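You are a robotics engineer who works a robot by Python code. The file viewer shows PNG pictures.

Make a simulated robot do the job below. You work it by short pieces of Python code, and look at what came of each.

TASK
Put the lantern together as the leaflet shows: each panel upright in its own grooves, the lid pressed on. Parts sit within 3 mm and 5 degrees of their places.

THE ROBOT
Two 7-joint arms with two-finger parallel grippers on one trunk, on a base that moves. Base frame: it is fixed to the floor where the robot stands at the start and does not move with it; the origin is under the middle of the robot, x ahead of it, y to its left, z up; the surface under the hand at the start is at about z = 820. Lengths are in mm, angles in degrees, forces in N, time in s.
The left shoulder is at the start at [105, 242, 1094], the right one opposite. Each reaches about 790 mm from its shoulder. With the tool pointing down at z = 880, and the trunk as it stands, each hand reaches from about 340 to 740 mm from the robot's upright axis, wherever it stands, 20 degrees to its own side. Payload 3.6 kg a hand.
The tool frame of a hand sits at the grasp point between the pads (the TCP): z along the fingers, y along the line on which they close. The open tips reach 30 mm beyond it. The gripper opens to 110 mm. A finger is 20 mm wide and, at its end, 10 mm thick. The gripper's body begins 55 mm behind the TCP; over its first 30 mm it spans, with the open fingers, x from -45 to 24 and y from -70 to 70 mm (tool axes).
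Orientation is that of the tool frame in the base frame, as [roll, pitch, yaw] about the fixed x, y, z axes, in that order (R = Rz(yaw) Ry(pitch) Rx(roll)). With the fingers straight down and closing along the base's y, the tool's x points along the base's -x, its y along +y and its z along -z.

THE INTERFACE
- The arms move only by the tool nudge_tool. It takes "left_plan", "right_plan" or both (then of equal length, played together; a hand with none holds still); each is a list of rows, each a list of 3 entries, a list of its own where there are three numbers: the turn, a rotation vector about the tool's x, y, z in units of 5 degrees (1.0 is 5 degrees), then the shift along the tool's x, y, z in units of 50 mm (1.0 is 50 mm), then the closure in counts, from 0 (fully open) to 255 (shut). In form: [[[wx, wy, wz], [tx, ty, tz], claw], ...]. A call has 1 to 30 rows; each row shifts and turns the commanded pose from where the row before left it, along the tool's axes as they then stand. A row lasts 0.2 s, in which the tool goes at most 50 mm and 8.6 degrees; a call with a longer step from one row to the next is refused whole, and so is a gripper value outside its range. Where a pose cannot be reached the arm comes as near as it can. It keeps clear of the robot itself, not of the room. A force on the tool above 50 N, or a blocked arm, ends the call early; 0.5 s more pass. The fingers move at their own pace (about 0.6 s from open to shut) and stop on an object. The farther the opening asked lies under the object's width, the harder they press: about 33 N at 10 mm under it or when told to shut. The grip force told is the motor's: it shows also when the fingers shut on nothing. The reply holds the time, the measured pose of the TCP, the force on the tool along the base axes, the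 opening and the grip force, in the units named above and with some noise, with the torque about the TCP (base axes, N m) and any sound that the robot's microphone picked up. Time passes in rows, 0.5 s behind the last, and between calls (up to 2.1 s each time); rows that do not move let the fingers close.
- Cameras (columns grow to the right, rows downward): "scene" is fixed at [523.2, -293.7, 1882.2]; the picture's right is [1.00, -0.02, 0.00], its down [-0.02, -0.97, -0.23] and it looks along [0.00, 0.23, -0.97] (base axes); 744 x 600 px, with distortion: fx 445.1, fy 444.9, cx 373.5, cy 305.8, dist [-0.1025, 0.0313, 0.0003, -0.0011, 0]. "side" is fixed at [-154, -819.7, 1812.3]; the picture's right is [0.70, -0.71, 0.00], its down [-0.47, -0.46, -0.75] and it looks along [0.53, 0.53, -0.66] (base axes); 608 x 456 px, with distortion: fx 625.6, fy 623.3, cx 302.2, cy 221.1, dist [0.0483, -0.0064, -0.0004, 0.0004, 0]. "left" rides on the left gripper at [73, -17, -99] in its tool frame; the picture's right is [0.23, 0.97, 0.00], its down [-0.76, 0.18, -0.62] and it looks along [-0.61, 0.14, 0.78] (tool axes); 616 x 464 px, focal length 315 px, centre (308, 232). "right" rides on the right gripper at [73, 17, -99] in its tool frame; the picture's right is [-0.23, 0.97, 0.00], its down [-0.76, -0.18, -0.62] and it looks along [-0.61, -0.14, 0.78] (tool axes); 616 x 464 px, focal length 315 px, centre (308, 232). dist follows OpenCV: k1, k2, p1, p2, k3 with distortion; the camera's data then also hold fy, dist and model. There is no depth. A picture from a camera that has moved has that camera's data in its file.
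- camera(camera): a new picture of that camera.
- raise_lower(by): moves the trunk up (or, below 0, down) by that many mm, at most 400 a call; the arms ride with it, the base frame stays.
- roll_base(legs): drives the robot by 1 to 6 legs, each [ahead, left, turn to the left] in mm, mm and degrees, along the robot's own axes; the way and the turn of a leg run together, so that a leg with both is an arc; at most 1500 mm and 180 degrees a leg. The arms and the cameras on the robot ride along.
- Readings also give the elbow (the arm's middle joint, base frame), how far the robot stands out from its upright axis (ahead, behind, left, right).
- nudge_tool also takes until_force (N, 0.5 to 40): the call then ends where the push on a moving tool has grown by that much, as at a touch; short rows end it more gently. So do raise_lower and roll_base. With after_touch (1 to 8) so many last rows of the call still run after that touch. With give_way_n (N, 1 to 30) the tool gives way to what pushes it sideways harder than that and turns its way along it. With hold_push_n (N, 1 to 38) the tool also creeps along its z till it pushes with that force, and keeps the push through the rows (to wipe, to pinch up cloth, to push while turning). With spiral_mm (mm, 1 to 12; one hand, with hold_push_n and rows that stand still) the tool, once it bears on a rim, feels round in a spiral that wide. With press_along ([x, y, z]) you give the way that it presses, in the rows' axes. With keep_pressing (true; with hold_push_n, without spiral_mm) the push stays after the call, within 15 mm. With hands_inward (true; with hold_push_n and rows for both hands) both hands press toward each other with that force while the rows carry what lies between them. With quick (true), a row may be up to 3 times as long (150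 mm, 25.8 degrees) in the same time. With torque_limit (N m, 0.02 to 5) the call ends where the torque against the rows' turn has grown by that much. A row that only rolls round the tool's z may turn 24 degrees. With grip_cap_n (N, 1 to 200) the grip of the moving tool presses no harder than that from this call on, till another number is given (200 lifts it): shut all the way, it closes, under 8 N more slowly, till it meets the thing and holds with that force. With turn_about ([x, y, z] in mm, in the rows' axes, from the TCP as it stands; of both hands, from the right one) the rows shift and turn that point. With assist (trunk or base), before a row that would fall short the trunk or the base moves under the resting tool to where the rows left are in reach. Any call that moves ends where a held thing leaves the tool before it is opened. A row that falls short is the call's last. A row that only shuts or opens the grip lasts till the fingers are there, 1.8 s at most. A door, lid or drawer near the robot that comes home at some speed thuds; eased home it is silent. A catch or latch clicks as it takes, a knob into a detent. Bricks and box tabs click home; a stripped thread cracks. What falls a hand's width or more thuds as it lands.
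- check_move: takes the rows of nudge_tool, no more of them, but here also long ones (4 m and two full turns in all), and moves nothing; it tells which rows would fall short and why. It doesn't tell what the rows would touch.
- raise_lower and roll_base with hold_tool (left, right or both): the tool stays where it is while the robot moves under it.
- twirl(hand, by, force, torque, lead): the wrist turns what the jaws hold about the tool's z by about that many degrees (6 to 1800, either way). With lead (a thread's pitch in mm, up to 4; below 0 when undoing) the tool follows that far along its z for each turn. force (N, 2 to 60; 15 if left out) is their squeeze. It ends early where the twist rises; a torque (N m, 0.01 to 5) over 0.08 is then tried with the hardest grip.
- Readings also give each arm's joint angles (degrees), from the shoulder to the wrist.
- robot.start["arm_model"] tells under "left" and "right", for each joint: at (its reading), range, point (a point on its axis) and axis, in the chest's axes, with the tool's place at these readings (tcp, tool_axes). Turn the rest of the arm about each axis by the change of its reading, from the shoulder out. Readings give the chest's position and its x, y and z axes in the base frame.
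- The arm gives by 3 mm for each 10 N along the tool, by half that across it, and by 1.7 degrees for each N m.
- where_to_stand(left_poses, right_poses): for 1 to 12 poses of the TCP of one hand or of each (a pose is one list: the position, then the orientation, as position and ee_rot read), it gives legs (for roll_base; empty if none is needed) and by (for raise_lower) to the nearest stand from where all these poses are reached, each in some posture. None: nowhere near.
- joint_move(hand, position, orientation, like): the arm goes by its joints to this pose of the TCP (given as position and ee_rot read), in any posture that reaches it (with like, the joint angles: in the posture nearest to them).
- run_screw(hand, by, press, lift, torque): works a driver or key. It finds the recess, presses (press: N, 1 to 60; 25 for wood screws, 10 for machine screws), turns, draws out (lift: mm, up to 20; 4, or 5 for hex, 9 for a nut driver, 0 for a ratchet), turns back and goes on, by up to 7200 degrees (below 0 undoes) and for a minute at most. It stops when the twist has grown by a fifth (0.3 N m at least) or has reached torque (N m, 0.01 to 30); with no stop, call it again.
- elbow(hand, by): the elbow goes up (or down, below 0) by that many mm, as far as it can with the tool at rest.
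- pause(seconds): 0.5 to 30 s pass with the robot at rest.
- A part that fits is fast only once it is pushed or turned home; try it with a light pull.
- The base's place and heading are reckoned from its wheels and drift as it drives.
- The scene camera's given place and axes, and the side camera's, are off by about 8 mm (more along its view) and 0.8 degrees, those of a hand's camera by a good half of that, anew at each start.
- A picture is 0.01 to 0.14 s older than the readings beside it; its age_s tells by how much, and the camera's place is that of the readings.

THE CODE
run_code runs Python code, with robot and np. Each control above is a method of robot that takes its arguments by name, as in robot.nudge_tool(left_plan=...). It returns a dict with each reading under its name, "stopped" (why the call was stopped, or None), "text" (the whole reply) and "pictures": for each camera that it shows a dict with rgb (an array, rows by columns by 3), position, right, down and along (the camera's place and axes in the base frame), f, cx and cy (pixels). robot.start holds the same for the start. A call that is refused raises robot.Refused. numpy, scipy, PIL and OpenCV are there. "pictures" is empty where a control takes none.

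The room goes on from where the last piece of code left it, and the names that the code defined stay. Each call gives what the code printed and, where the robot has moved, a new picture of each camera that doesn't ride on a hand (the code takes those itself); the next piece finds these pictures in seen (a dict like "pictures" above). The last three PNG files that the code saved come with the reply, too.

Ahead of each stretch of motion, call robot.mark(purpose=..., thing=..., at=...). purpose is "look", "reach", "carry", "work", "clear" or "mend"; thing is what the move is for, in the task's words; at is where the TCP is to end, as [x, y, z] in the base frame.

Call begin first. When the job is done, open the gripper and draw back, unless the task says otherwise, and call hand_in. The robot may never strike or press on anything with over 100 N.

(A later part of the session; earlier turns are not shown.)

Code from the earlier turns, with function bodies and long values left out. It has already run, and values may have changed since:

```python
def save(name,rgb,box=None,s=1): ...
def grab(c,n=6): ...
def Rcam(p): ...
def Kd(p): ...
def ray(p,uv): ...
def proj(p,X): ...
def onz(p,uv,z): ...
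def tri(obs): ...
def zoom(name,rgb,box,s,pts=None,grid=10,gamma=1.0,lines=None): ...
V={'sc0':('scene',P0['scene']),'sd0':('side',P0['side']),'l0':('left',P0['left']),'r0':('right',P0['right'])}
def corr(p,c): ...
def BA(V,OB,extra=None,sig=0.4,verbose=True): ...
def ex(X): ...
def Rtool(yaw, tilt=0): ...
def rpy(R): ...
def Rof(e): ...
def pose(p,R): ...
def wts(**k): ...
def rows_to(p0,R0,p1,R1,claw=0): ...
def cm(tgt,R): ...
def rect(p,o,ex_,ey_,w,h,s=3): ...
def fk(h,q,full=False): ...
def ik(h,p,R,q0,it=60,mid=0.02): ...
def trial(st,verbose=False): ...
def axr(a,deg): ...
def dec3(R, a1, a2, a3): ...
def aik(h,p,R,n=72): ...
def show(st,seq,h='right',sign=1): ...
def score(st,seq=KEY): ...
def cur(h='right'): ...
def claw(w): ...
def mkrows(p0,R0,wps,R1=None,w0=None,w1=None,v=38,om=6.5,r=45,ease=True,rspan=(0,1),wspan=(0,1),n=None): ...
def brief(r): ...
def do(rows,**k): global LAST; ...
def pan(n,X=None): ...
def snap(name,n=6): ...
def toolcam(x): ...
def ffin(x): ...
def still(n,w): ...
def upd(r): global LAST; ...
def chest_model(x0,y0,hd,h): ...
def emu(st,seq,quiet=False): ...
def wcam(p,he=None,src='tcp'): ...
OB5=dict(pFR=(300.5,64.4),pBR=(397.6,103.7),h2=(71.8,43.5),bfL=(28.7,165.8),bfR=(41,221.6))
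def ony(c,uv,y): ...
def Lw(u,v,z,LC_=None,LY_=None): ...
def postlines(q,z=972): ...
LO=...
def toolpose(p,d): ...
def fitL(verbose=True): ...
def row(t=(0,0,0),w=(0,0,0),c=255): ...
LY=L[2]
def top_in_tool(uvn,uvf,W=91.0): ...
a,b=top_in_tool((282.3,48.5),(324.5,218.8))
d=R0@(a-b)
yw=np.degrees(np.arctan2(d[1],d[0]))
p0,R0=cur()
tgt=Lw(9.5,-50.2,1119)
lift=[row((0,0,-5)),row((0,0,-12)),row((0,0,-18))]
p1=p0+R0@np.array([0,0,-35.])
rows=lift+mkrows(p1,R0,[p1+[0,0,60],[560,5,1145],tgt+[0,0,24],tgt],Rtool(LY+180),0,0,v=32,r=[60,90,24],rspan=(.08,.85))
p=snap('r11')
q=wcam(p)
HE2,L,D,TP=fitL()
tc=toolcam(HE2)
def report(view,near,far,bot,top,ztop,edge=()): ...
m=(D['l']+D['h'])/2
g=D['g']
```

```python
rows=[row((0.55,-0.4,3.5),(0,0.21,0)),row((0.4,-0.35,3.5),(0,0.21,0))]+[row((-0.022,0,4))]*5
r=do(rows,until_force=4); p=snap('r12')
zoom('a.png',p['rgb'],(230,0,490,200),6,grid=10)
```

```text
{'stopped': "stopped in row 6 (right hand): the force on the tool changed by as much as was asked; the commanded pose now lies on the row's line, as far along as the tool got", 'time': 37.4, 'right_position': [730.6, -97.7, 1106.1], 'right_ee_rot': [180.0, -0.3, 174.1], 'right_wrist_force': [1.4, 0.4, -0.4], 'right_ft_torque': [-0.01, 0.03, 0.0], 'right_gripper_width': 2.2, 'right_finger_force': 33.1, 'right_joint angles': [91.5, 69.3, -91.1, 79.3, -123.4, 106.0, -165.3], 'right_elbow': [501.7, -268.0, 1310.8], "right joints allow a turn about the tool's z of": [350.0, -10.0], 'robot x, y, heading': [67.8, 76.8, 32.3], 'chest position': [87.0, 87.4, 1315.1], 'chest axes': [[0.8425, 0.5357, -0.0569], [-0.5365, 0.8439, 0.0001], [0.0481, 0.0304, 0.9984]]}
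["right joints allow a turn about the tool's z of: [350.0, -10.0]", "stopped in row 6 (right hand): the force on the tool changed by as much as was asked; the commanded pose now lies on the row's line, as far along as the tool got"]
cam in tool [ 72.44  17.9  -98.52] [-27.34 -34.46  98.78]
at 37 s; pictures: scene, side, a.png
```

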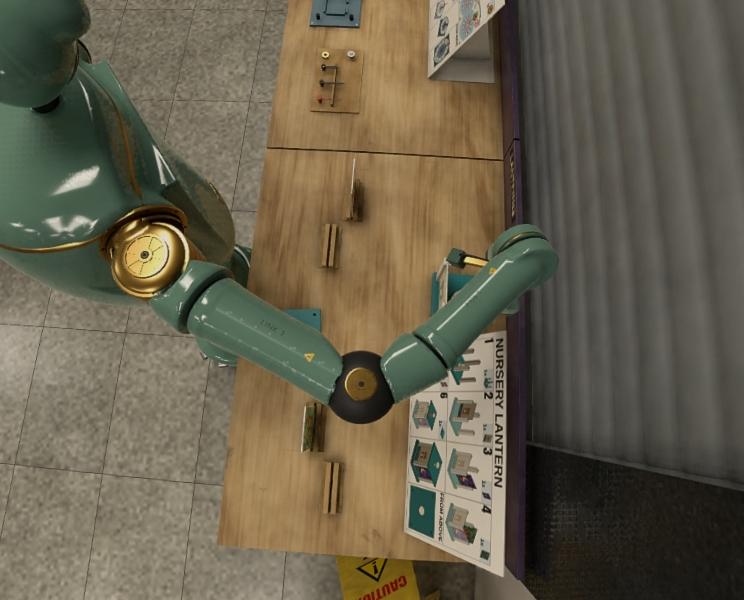

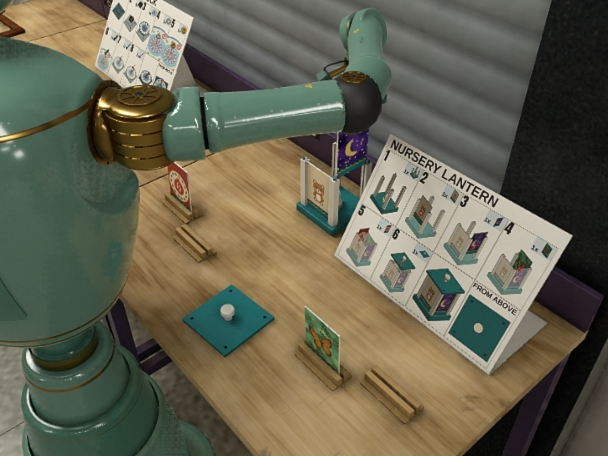

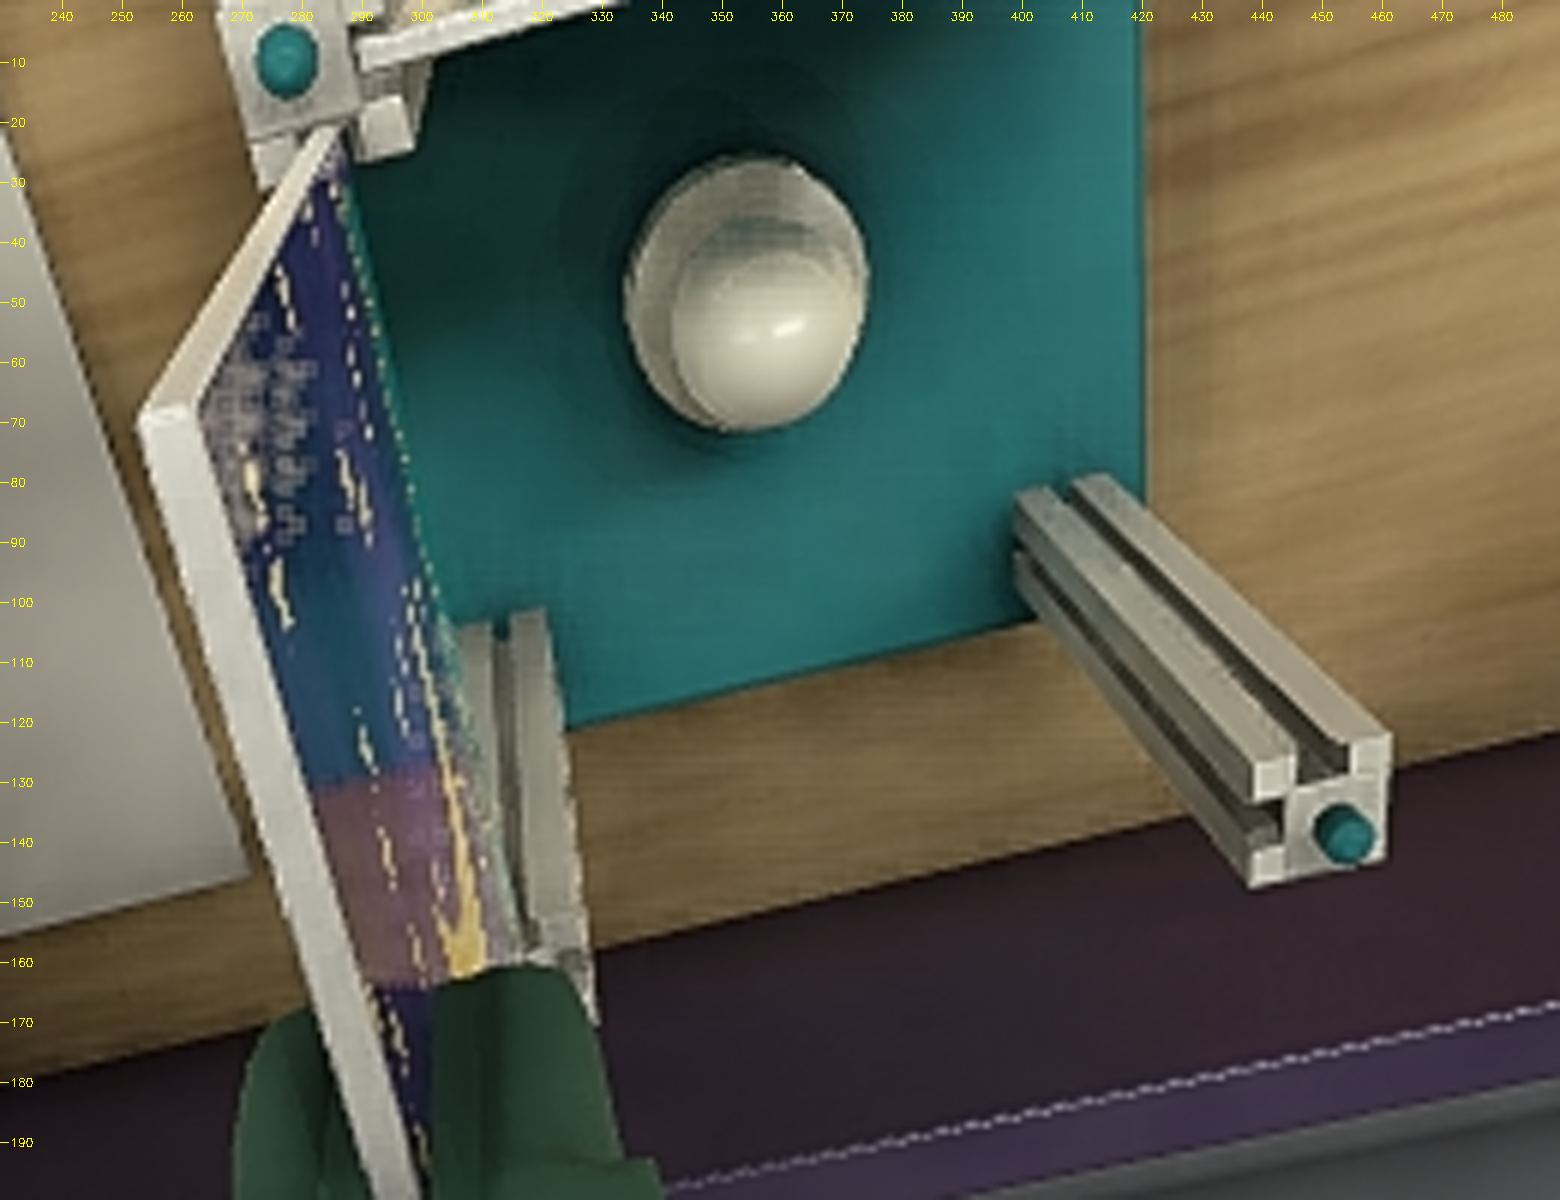

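```python
zoom('b.png',p['rgb'],(260,0,310,45),24,grid=5)
zoom('c.png',p['rgb'],(295,70,470,175),9,grid=5)
```

```text
at 37 s; pictures: b.png, c.png
```

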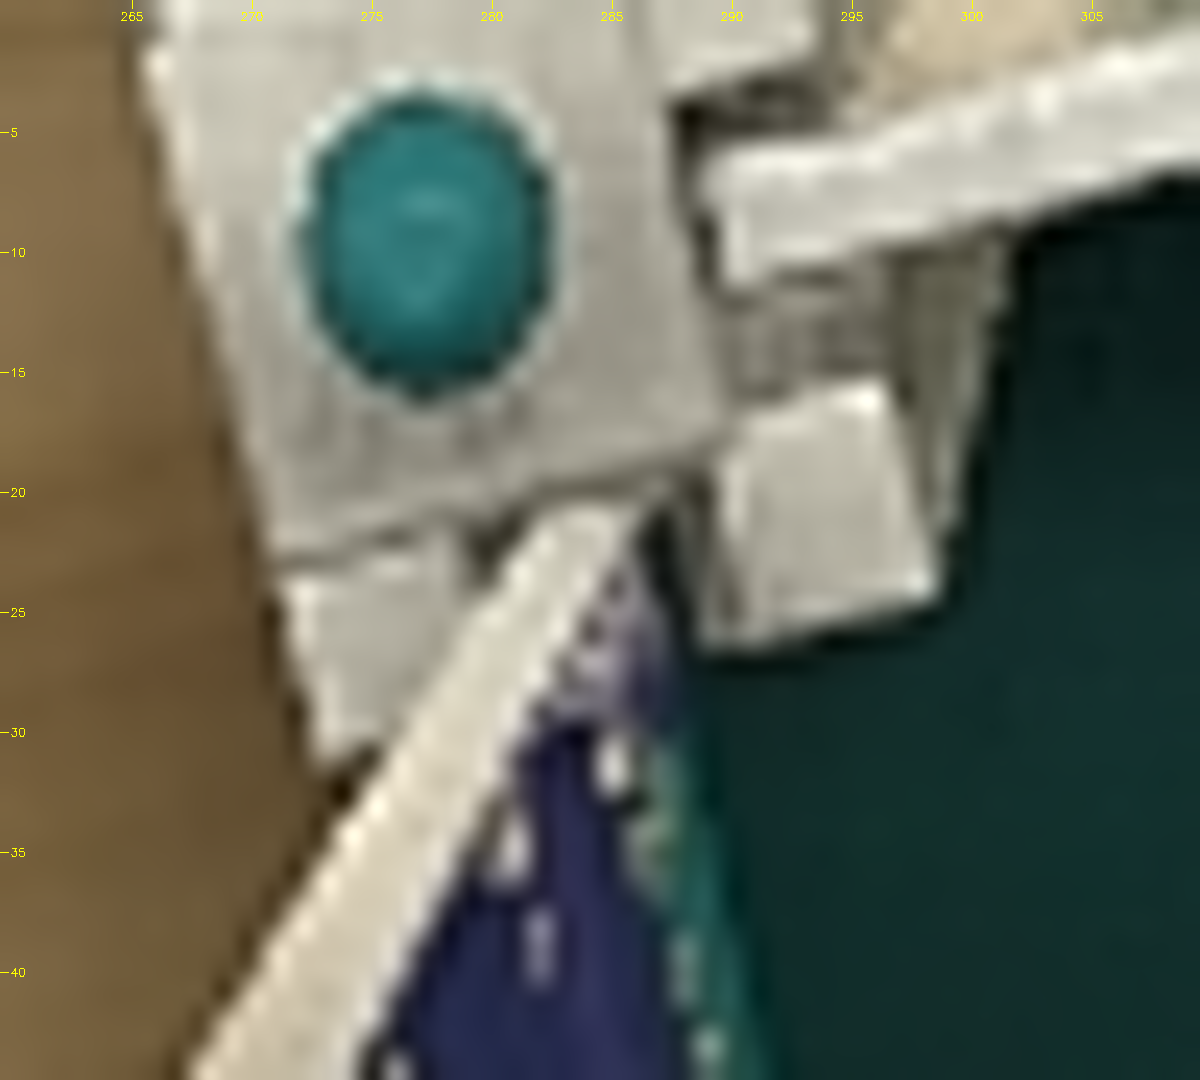

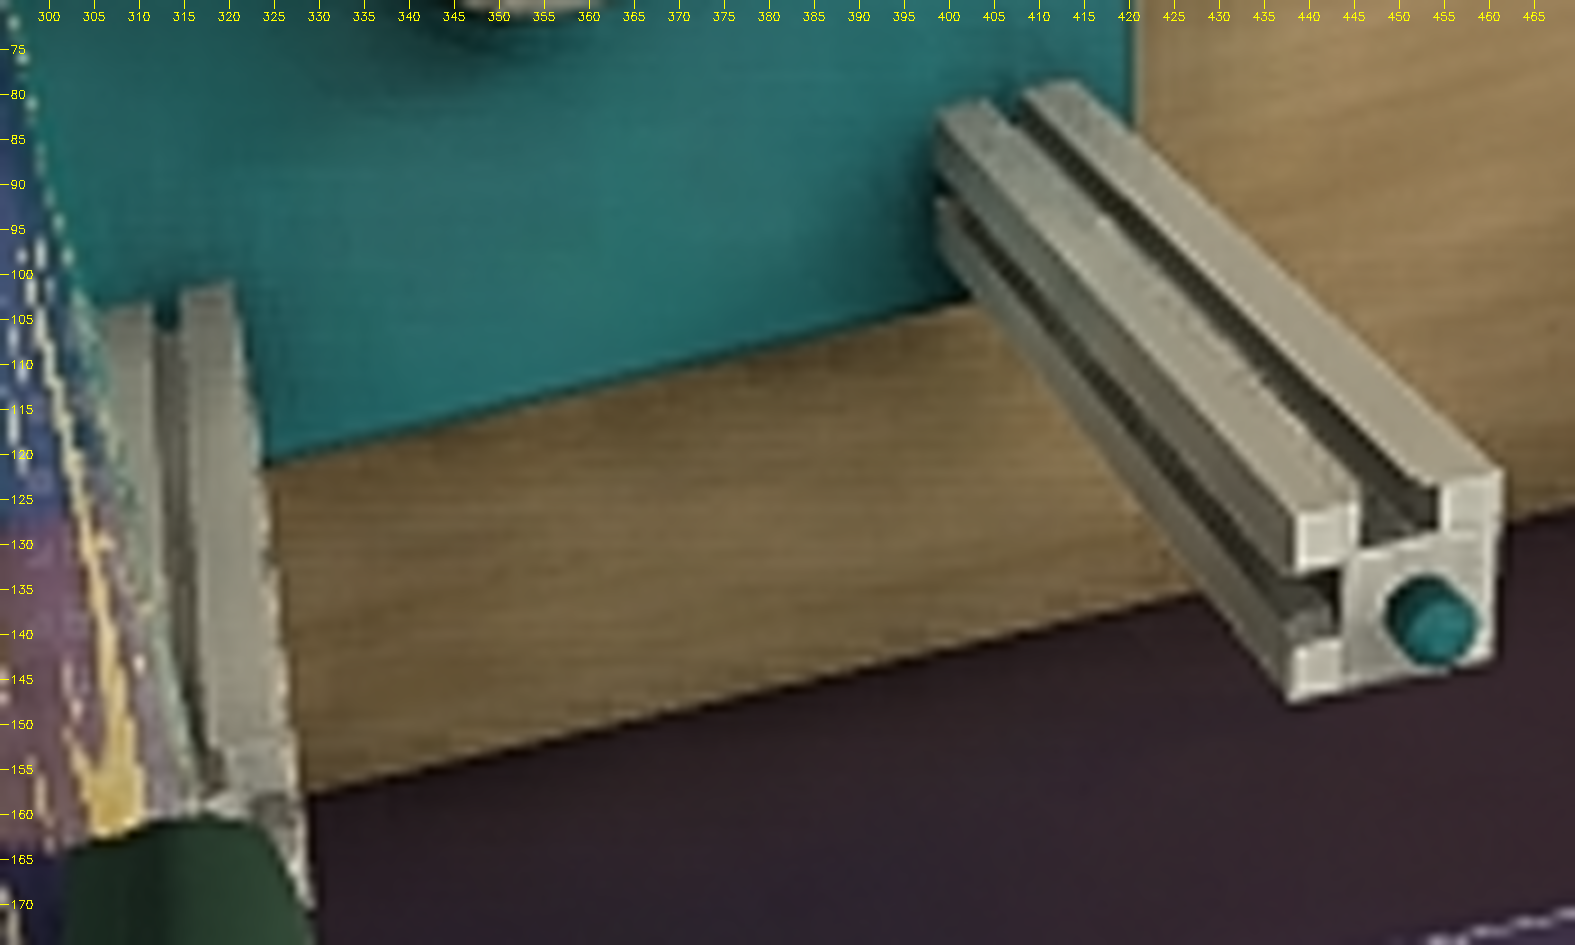

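```python
LO['r12']=[(-1,'p',-1,'p','P',(277.3,9.8)),(-1,'i',-1,'o','T',(272.8,31.8)),(-1,'i',-1,'l','T',(290.7,26.7)),(-1,'i',-1,'i','T',(298.8,24.5)),(-1,'l',-1,'i','T',(296.3,15)),(-1,'g',-1,'h','T',(278.5,21.5)),(-1,'g',-1,'o','T',(270.8,23)),(-1,'h',-1,'g','T',(287.3,3.8)),
(1,'i',-1,'i','B',(320.3,100.7)),(1,'o',-1,'i','T',(329.3,170.3)),
(1,'p',1,'p','P',(453.6,138.5)),(1,'i',1,'o','T',(461.7,121.5)),(1,'o',1,'o','T',(460.4,142.7)),(1,'o',1,'i','T',(438,147.8)),(1,'i',1,'i','T',(438.3,126.3)),(1,'i',1,'l','T',(445.4,125)),(1,'i',1,'h','T',(454.5,123)),(1,'l',1,'i','T',(438.2,133.4)),(1,'h',1,'i','T',(438.1,141.3)),(1,'i',1,'o','B',(414,78.2)),(1,'i',1,'i','B',(398.3,82))]
HE2,L,D,TP=fitL(); tc=toolcam(HE2); m=(D['l']+D['h'])/2; g=D['g']
G=report('r12',(-g,-m),(g,-m),(284.3,20.5),(258,67.7),0.7)
```

```text
rms 0.73 HE [ -0.32   0.26  -0.16  70.79  18.06 -95.76   9.59  29.98   1.02] [0.11 0.11 0.08 0.34 0.29 0.62]
L [727.05 -46.54  -5.6 ] {'o': np.float64(58.36), 'i': np.float64(42.03), 'l': np.float64(47.05), 'h': np.float64(53.38), 'g': np.float64(46.25), 'p': np.float64(52.12), 'T': np.float64(974.16), 'B': np.float64(843.39), 'P': np.float64(977.46)}
r6 [-0.71 -0.43  0.36 -0.07 -0.    0.08]
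r5 [ 0.05  0.05 -0.02 -0.06 -0.06 -0.04]
r11 [ 0.22  0.67 -0.18 -0.03 -0.07  0.  ]
r12 [ 0.36 -0.23 -0.29  0.09  0.06 -0.01]
groove near [ 54.55   0.21 131.84] far [-37.95   0.61 131.17] dir [ -0.95   0.23 130.  ]
panel bottom [ 54.33   0.57 130.7 ] top [54.89  0.57  0.7 ] dir [ -0.57   0.   130.  ] edge []
at 37 s; pictures: none, as the robot has not moved
```

```python
robot.mark(purpose='carry',thing='moon panel',at=[731.5,-97.5,974])
rows=[row((-0.6,-0.1,0)),row((0,0,1.5)),row((-0.01,0,2.5))]+[row((-0.025,0.005,4))]*3
r=do(rows,until_force=4); p=snap('r13')
zoom('a.png',p['rgb'],(230,0,490,200),6,grid=10)
```

```text
{'stopped': None, 'time': 39.1, 'right_position': [730.9, -98.3, 1088.8], 'right_ee_rot': [180.0, -0.2, 174.1], 'right_wrist_force': [-0.5, -0.3, -0.1], 'right_ft_torque': [0.04, -0.06, 0.02], 'right_gripper_width': 2.2, 'right_finger_force': 33.0, 'right_joint angles': [89.0, 69.2, -90.8, 79.1, -122.4, 102.9, -163.9], 'right_elbow': [498.5, -269.4, 1303.8], "right joints allow a turn about the tool's z of": [350.0, -10.0], 'robot x, y, heading': [67.8, 76.8, 32.3], 'chest position': [87.2, 87.6, 1315.2], 'chest axes': [[0.8425, 0.5357, -0.0571], [-0.5365, 0.8439, 0.0001], [0.0482, 0.0306, 0.9984]]}
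["right joints allow a turn about the tool's z of: [350.0, -10.0]"]
cam in tool [ 73.52  18.38 -98.24] [-27.25 -34.4   98.8 ]
at 39 s; pictures: scene, side, a.png
```

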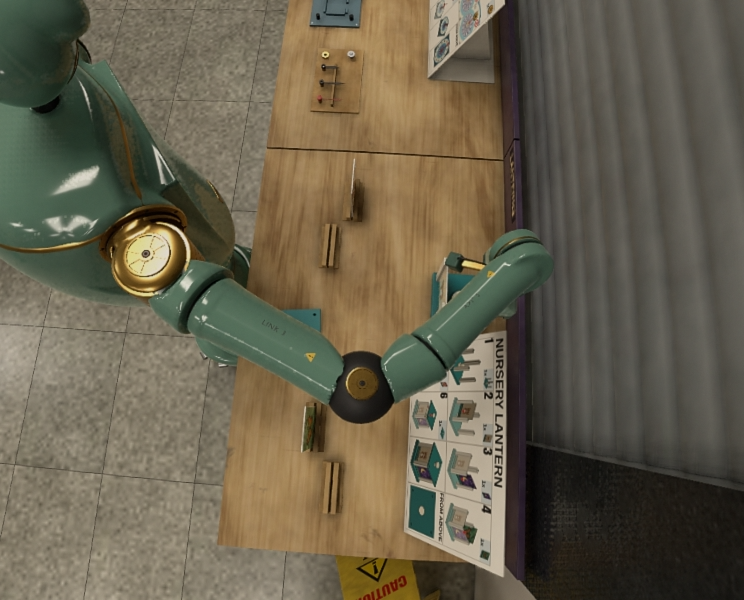

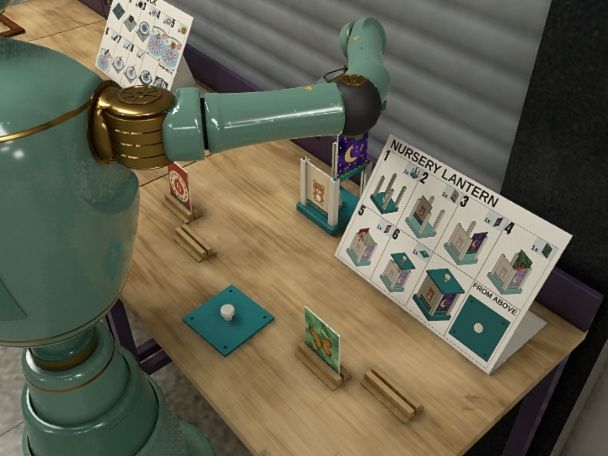

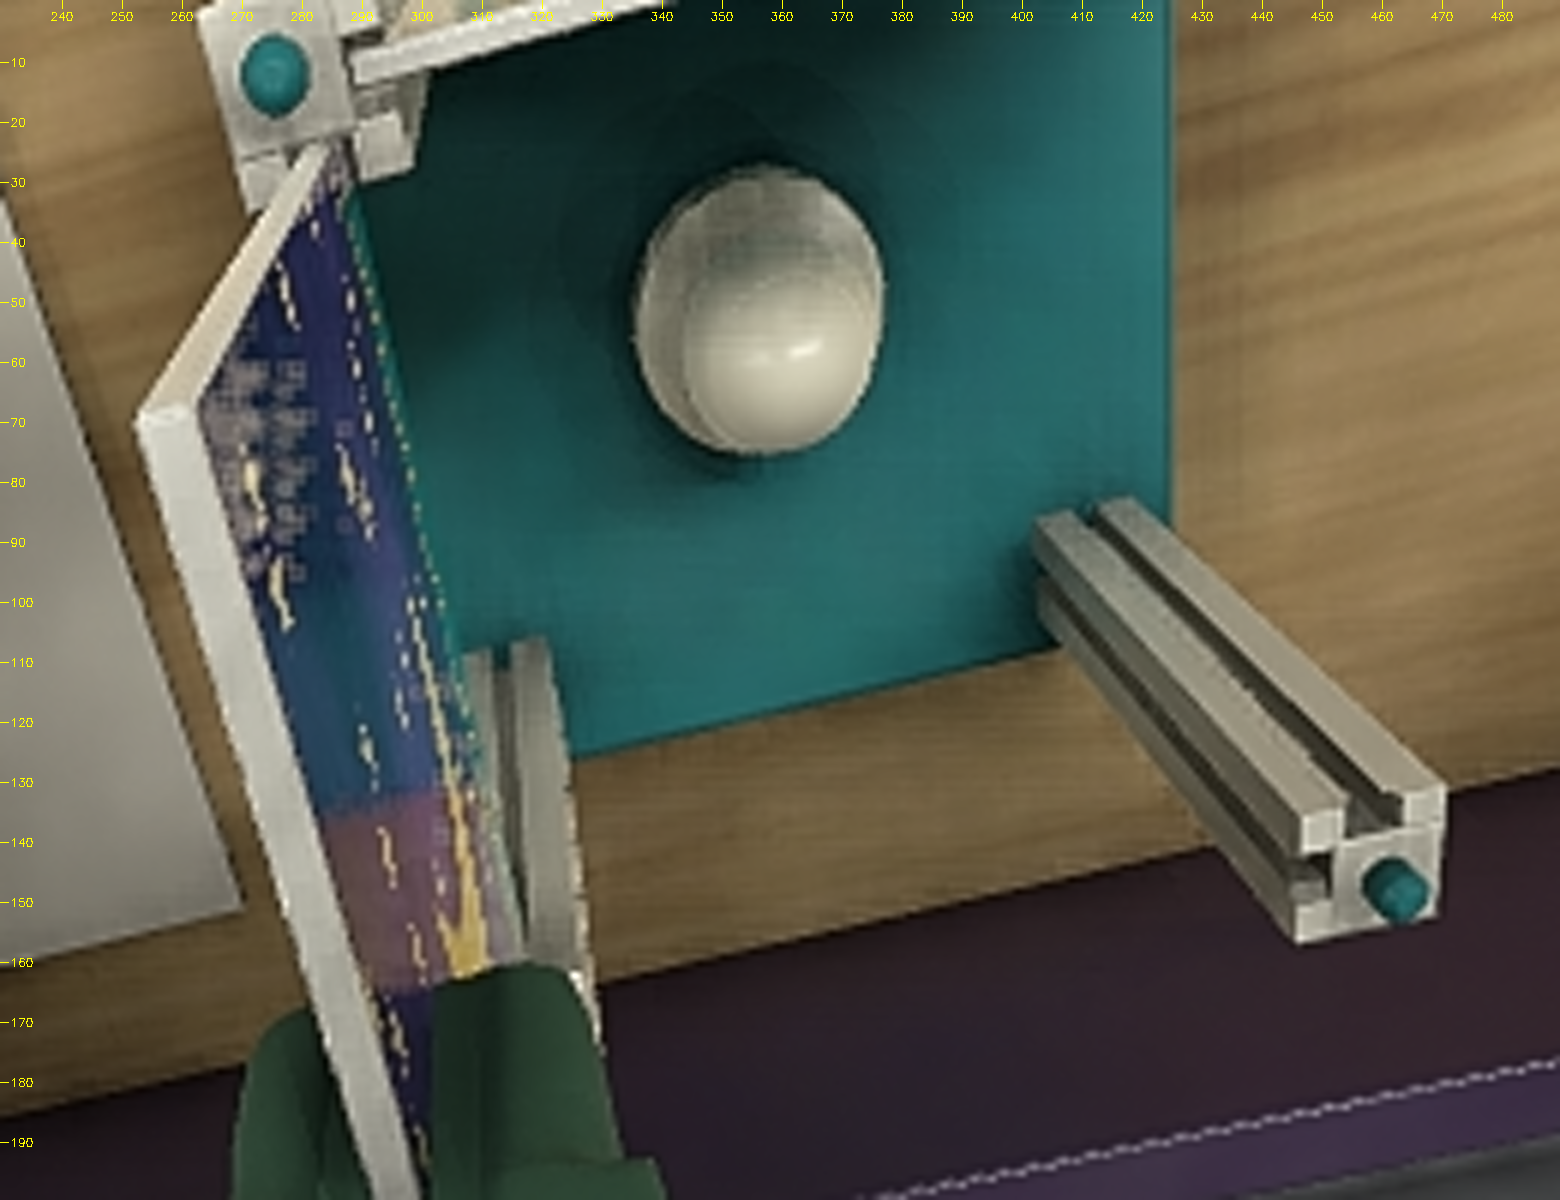

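```python
q=wcam(p,HE2)
top=np.array([763,-167,1081.]);bot=np.array([612,-153,820.])
pts=np.array([bot+(top-bot)*s for s in np.linspace(.4,1,7)])
p0,R0=cur(); print(((pts-(p0+[0,0,-115]))@R0).round(0))
zoom('a.png',p['rgb'],(0,0,616,464),2,grid=20,pts=proj(q,pts))
print(onz(wcam(V['r5'][1],HE2),(383.5,210),1082).round(1))
```

```text
[[  52.  -66.   50.]
 [  37.  -66.   23.]
 [  22.  -66.   -3.]
 [   7.  -66.  -29.]
 [  -8.  -65.  -55.]
 [ -24.  -65.  -81.]
 [ -39.  -65. -107.]]
[ 763.1 -165.7 1082. ]
at 39 s; pictures: a.png
```

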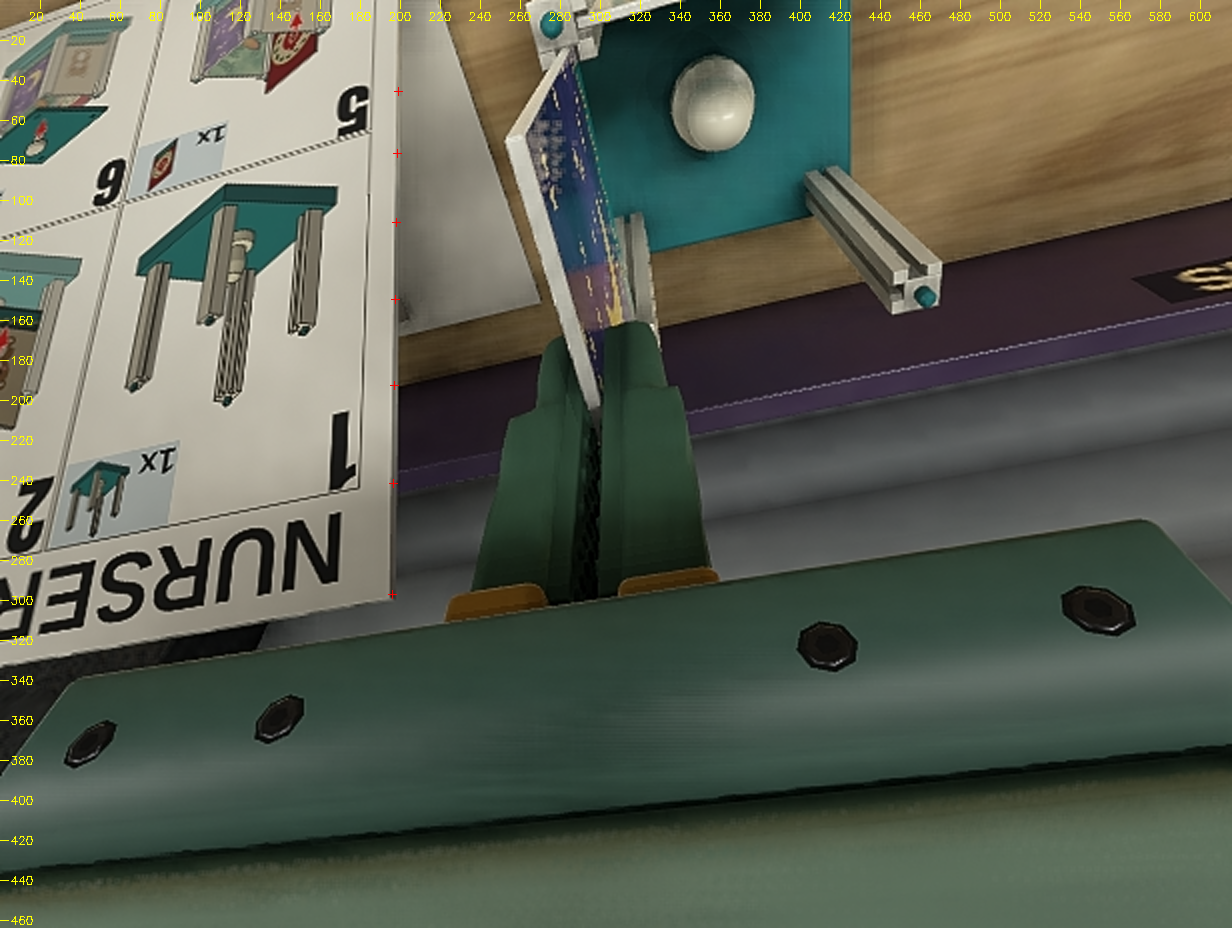

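```python
p0,R0=cur(); tgt=np.array([p0[0]+0.6,p0[1]+0.1,970.5])
rows=mkrows(p0,R0,[[p0[0]+0.4,p0[1],1075],tgt],None,0,0,n=24,ease=False,r=5)
r=do(rows,until_force=6); p=snap('r14')
zoom('a.png',p['rgb'],(150,0,616,330),3,grid=20)
```

```text
{'stopped': "stopped in row 24 (right hand): the force on the tool changed by as much as was asked; the commanded pose now lies on the row's line, as far along as the tool got", 'time': 44.7, 'right_position': [731.4, -96.8, 974.5], 'right_ee_rot': [-179.9, -0.5, 174.3], 'right_wrist_force': [-0.6, -0.8, -0.3], 'right_ft_torque': [0.02, 0.01, 0.03], 'right_gripper_width': 2.2, 'right_finger_force': 33.7, 'right_joint angles': [73.9, 64.0, -90.0, 71.2, -116.7, 84.5, -158.6], 'right_elbow': [504.8, -251.4, 1260.3], "right joints allow a turn about the tool's z of": [340.0, -10.0], 'robot x, y, heading': [67.8, 76.8, 32.3], 'chest position': [86.9, 87.6, 1315.1], 'chest axes': [[0.8425, 0.5356, -0.0569], [-0.5365, 0.8439, 0.0], [0.048, 0.0305, 0.9984]]}
["right joints allow a turn about the tool's z of: [340.0, -10.0]", "stopped in row 24 (right hand): the force on the tool changed by as much as was asked; the commanded pose now lies on the row's line, as far along as the tool got"]
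cam in tool [ 73.58  16.49 -98.79] [-27.39 -34.59  98.78]
at 45 s; pictures: scene, side, a.png
```

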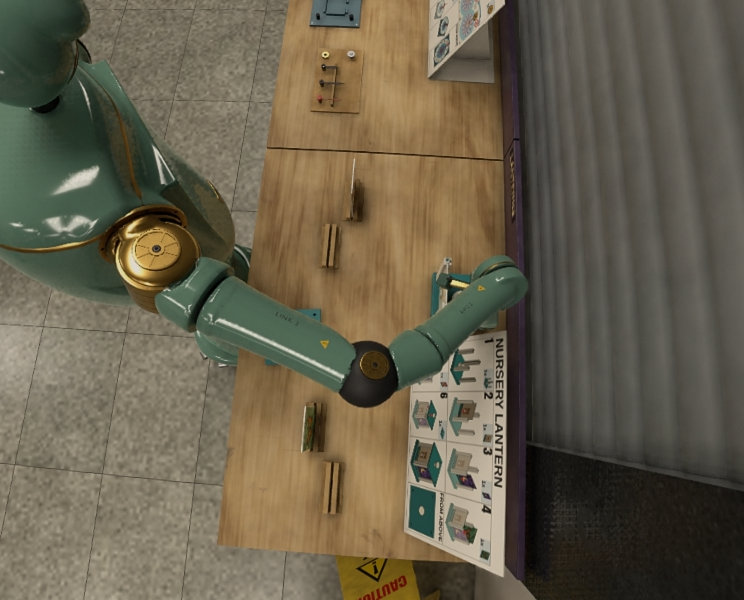

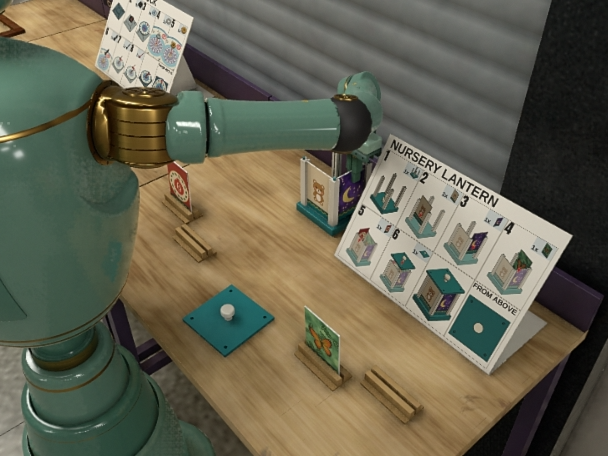

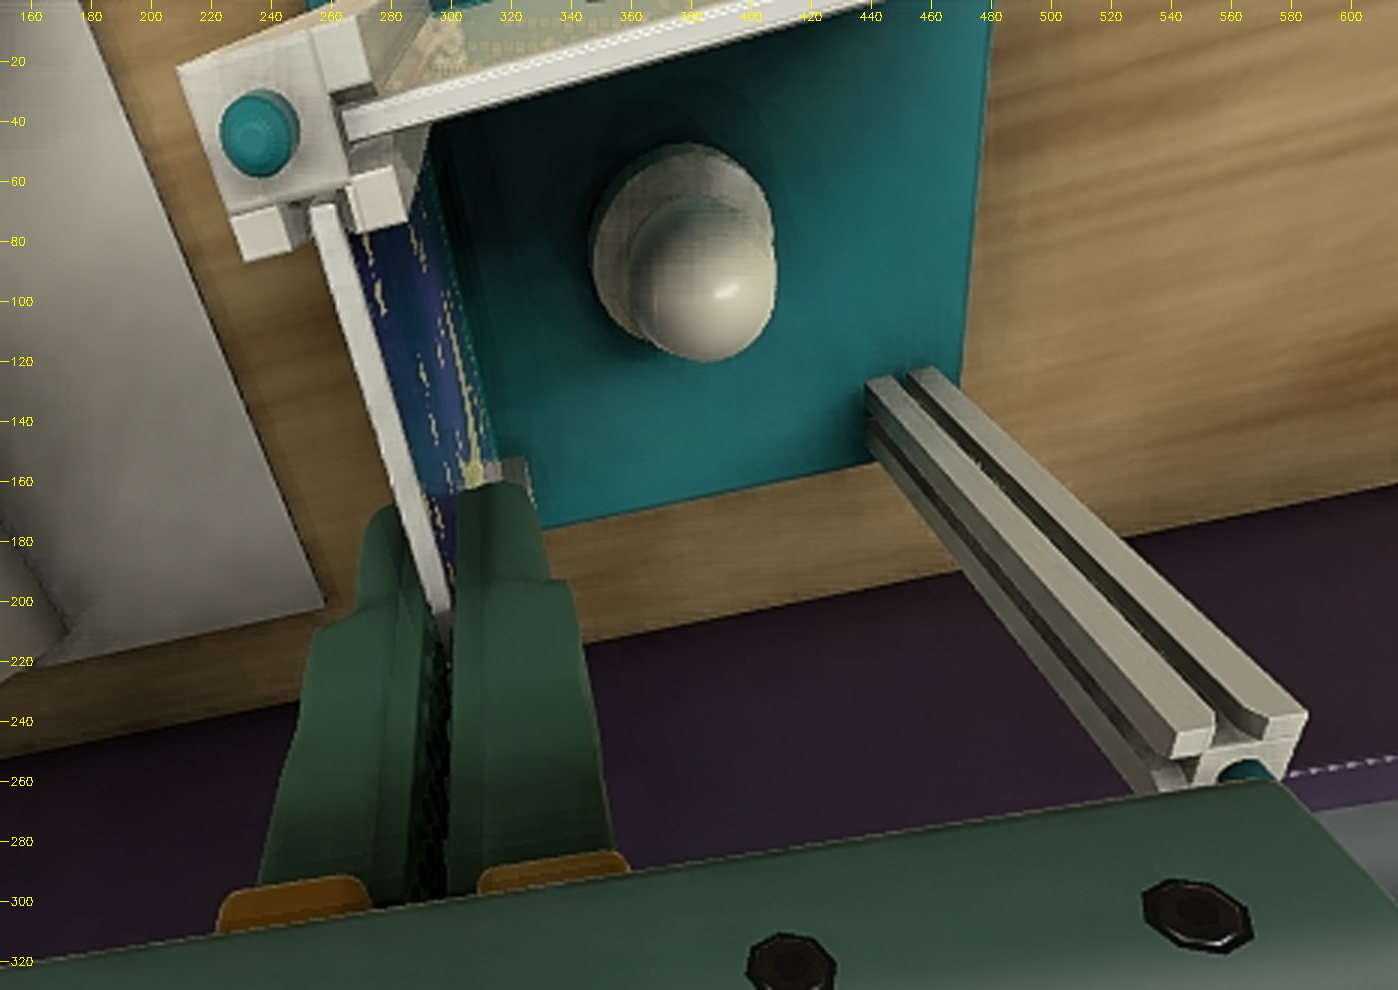

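```python
t5,R5=TP['r5']; q=dict(tc); q['position']=t5+R5@tc['position']
for k in('right','down','along'): q[k]=R5@tc[k]
bL,bR=onz(q,OB5['bfL'],955.7),onz(q,OB5['bfR'],955.7); print(bL,bR,onz(q,OB5['h2'],827.5))
p0,R0=cur()
robot.mark(purpose='clear',thing='moon panel',at=[float(p0[0]),float(p0[1]),1018])
cw=int(claw(16))
r=do([row(c=cw),row((0,0,-4),c=cw),row((0,0,-14),c=cw),row((0,0,-26),c=cw)])
p0,R0=cur(); e=(bL-bR)/np.linalg.norm(bL-bR); tgt=(bL+bR)/2-9*e+[3,0,57]
robot.mark(purpose='reach',thing='butterfly panel',at=[float(v) for v in tgt])
rows=mkrows(p0,R0,[p0+[-40,4,16],[580,-125,1045],[420,-320,1035],tgt],Rtool(85),16,36,r=[20,70,40],rspan=(.2,.92))
ck=robot.check_move(right_plan=rows)['text']; print(len(rows),ck)
if 'every row' in ck:
    r=do(rows); p=snap('r15')
    zoom('a.png',p['rgb'],(225,0,385,230),5)
    S=grab('side',6); zoom('b.png',S['rgb'],(285,125,385,245),10,grid=5)
```

```text
[ 375.98375336 -289.40835332  955.7       ] [ 368.16423266 -379.6316345   955.7       ] [ 377.53539245 -173.87235235  827.5       ]
{'stopped': None, 'time': 46.2, 'right_position': [731.2, -97.2, 1019.8], 'right_ee_rot': [-179.9, -0.3, 174.2], 'right_wrist_force': [0.1, 0.6, -0.1], 'right_ft_torque': [0.0, 0.0, 0.01], 'right_gripper_width': 16.4, 'right_finger_force': 0.0, 'right_joint angles': [79.4, 66.8, -90.1, 75.5, -119.0, 91.3, -159.9], 'right_elbow': [502.6, -259.6, 1279.1], "right joints allow a turn about the tool's z of": [350.0, -10.0], 'robot x, y, heading': [67.7, 76.8, 32.3], 'chest position': [87.0, 87.6, 1315.2], 'chest axes': [[0.8425, 0.5357, -0.057], [-0.5366, 0.8439, 0.0], [0.0481, 0.0306, 0.9984]]}
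["right joints allow a turn about the tool's z of: [350.0, -10.0]"]
22 every row is in reach
{'stopped': None, 'time': 51.1, 'right_position': [374.4, -343.5, 1013.1], 'right_ee_rot': [-179.9, -0.1, 85.1], 'right_wrist_force': [-1.0, 0.4, 0.2], 'right_ft_torque': [0.03, -0.01, 0.01], 'right_gripper_width': 35.9, 'right_finger_force': 0.1, 'right_joint angles': [73.6, 143.5, -114.2, 131.8, -119.4, 61.8, -80.3], 'right_elbow': [155.2, -402.2, 1380.4], "right joints allow a turn about the tool's z of": [250.0, -190.0], 'robot x, y, heading': [67.8, 76.8, 32.3], 'chest position': [86.8, 87.4, 1315.6], 'chest axes': [[0.8425, 0.5356, -0.0575], [-0.5365, 0.8439, 0.0001], [0.0486, 0.0308, 0.9983]]}
["right joints allow a turn about the tool's z of: [250.0, -190.0]"]
cam in tool [ 73.09  16.86 -96.9 ] [-27.4  -34.45  98.75]
at 51 s; pictures: scene, side, a.png, b.png
```

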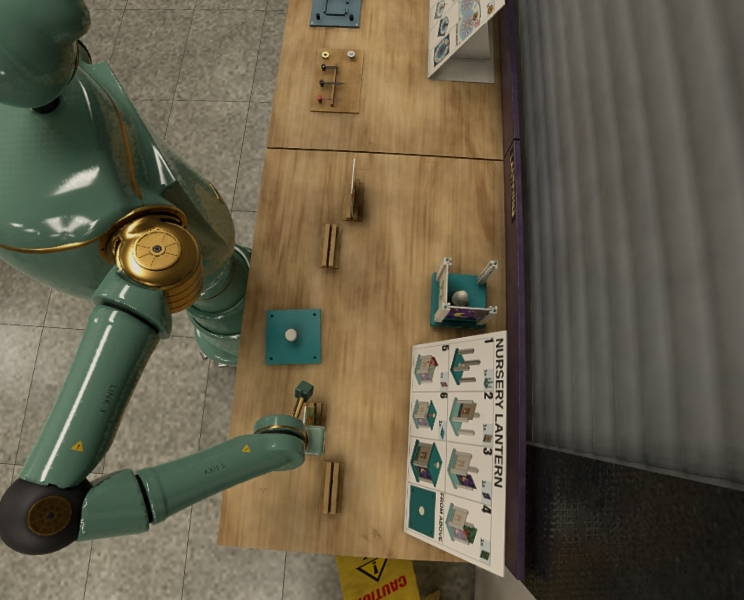

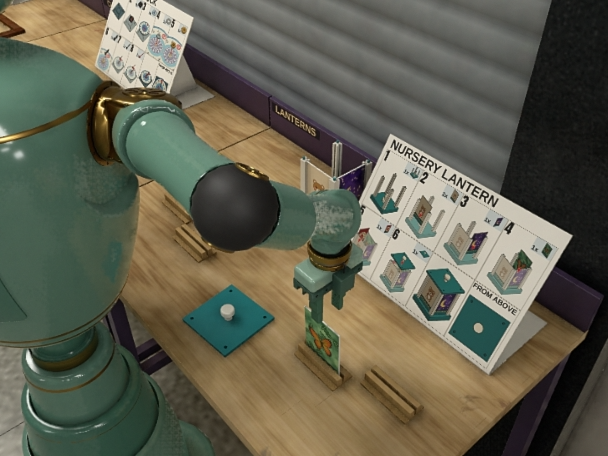

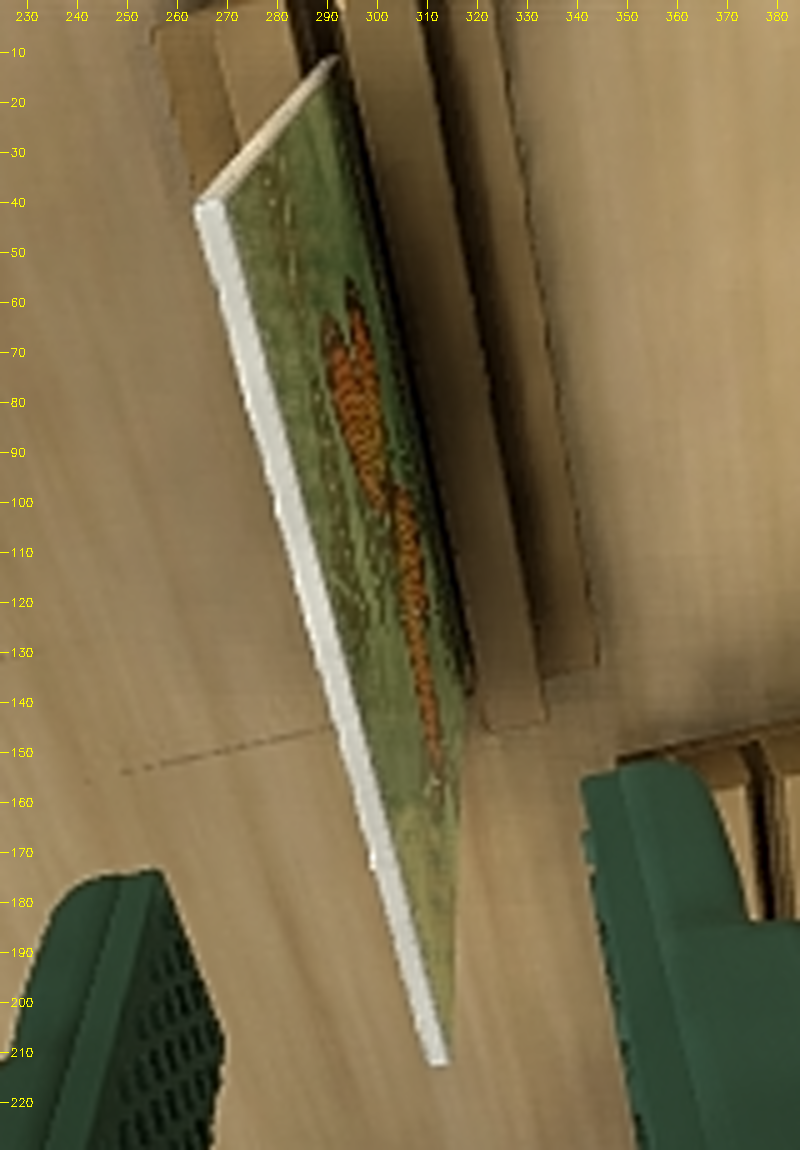

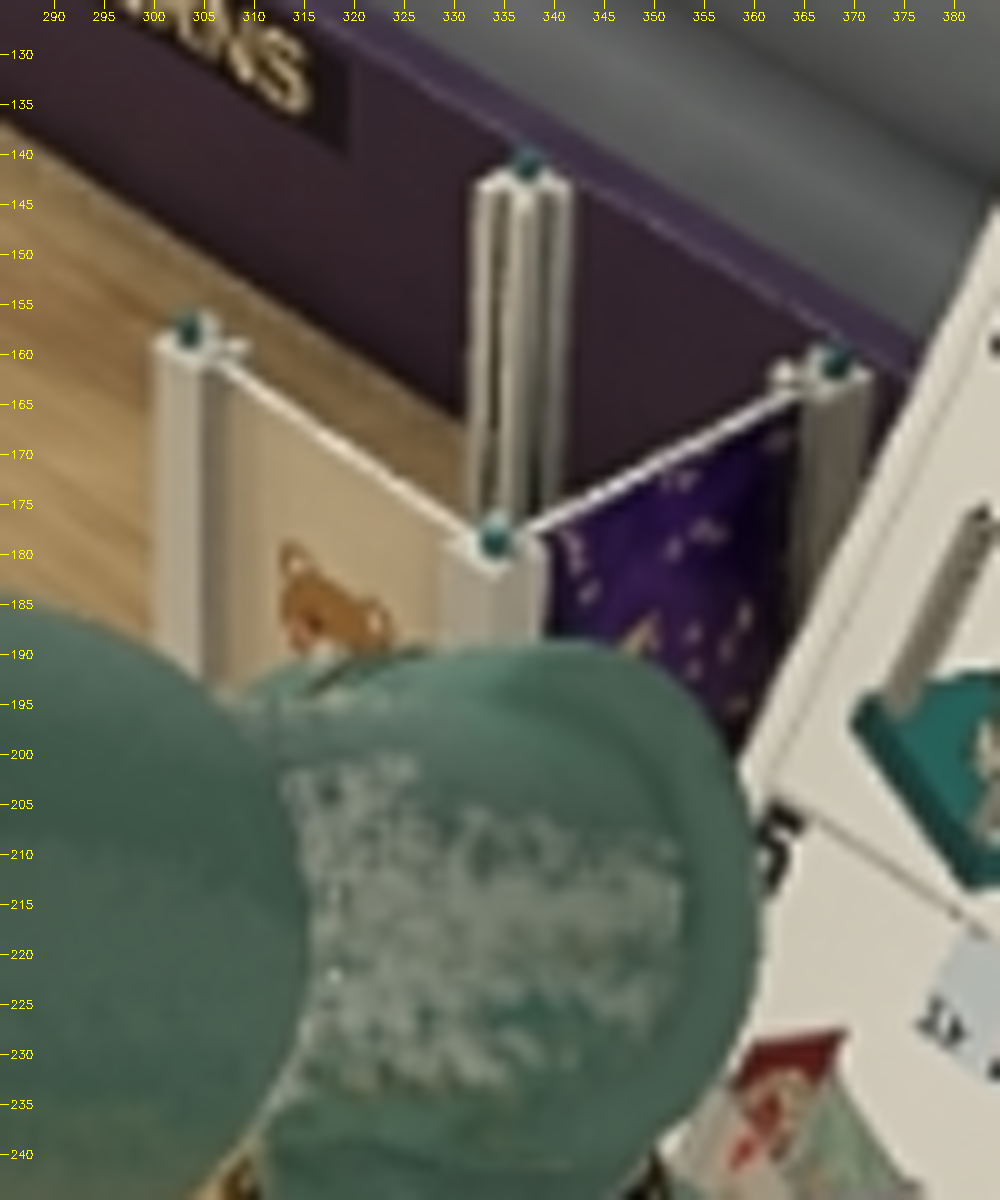

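```python
a,b=top_in_tool((266.3,39.4),(312.3,212.5)); print(a.round(2),b.round(2))
z=a[2]+112; s1,s2,s3=onz(tc,(283,2),z),onz(tc,(292.3,2),z),onz(tc,(321.5,146.5),z); print(s1.round(1),s2.round(1),s3.round(1))
p0,R0=cur(); dn=R0.T@[0,0,-1]; ys=(s1[1]+s2[1])/2+(s3[1]-s2[1])/2-dn[1]*112; print('slot y',ys)
d=R0@(a-b); yw=np.degrees(np.arctan2(d[1],d[0]))
tgt=p0+R0@np.array([a[0]-54,ys,a[2]])
rows=mkrows(p0,R0,[tgt],Rtool(yw),36,22,v=20,rspan=(0,.6))+still(1,12)+still(1,5)+still(2,0)
ck=robot.check_move(right_plan=rows)['text']; print(ck,tgt,yw)
if 'every row' in ck and abs(ys-a[1])<7:
    robot.mark(purpose='reach',thing='butterfly panel',at=[float(v) for v in tgt])
    r=do(rows); p=snap('r16')
    zoom('a.png',p['rgb'],(200,0,420,260),5)
```

```text
[55.   -2.87 57.24] [-36.    -3.16  57.24]
[ 61.9  -0.4 169.2] [ 60.4   5.7 169.2] [-45.9   4.7 169.2]
slot y 1.928495317117967
every row is in reach [ 376.31564601 -342.56279528  955.85967388] 84.91789121514525
{'stopped': None, 'time': 53.8, 'right_position': [376.5, -343.4, 953.0], 'right_ee_rot': [-179.8, 0.2, 85.2], 'right_wrist_force': [0.1, 0.3, -1.1], 'right_mean force': [-0.02, -0.44, -0.08], 'right_ft_torque': [0.0, -0.02, -0.01], 'right_gripper_width': 2.3, 'right_finger_force': 33.2, 'right_joint angles': [73.0, 132.4, -125.8, 125.7, -125.3, 48.6, -66.4], 'right_elbow': [207.5, -412.8, 1368.0], "right joints allow a turn about the tool's z of": [260.0, -180.0], 'robot x, y, heading': [67.8, 76.8, 32.3], 'chest position': [87.0, 87.4, 1316.4], 'chest axes': [[0.8425, 0.5357, -0.0564], [-0.5365, 0.8439, 0.0001], [0.0476, 0.0302, 0.9984]]}
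['left_mean force: [0.1, -0.21, -0.05]', 'right_mean force: [-0.02, -0.44, -0.08]', "right joints allow a turn about the tool's z of: [260.0, -180.0]"]
cam in tool [ 73.55  16.83 -98.82] [-27.56 -34.62  98.76]
at 54 s; pictures: scene, side, a.png
```

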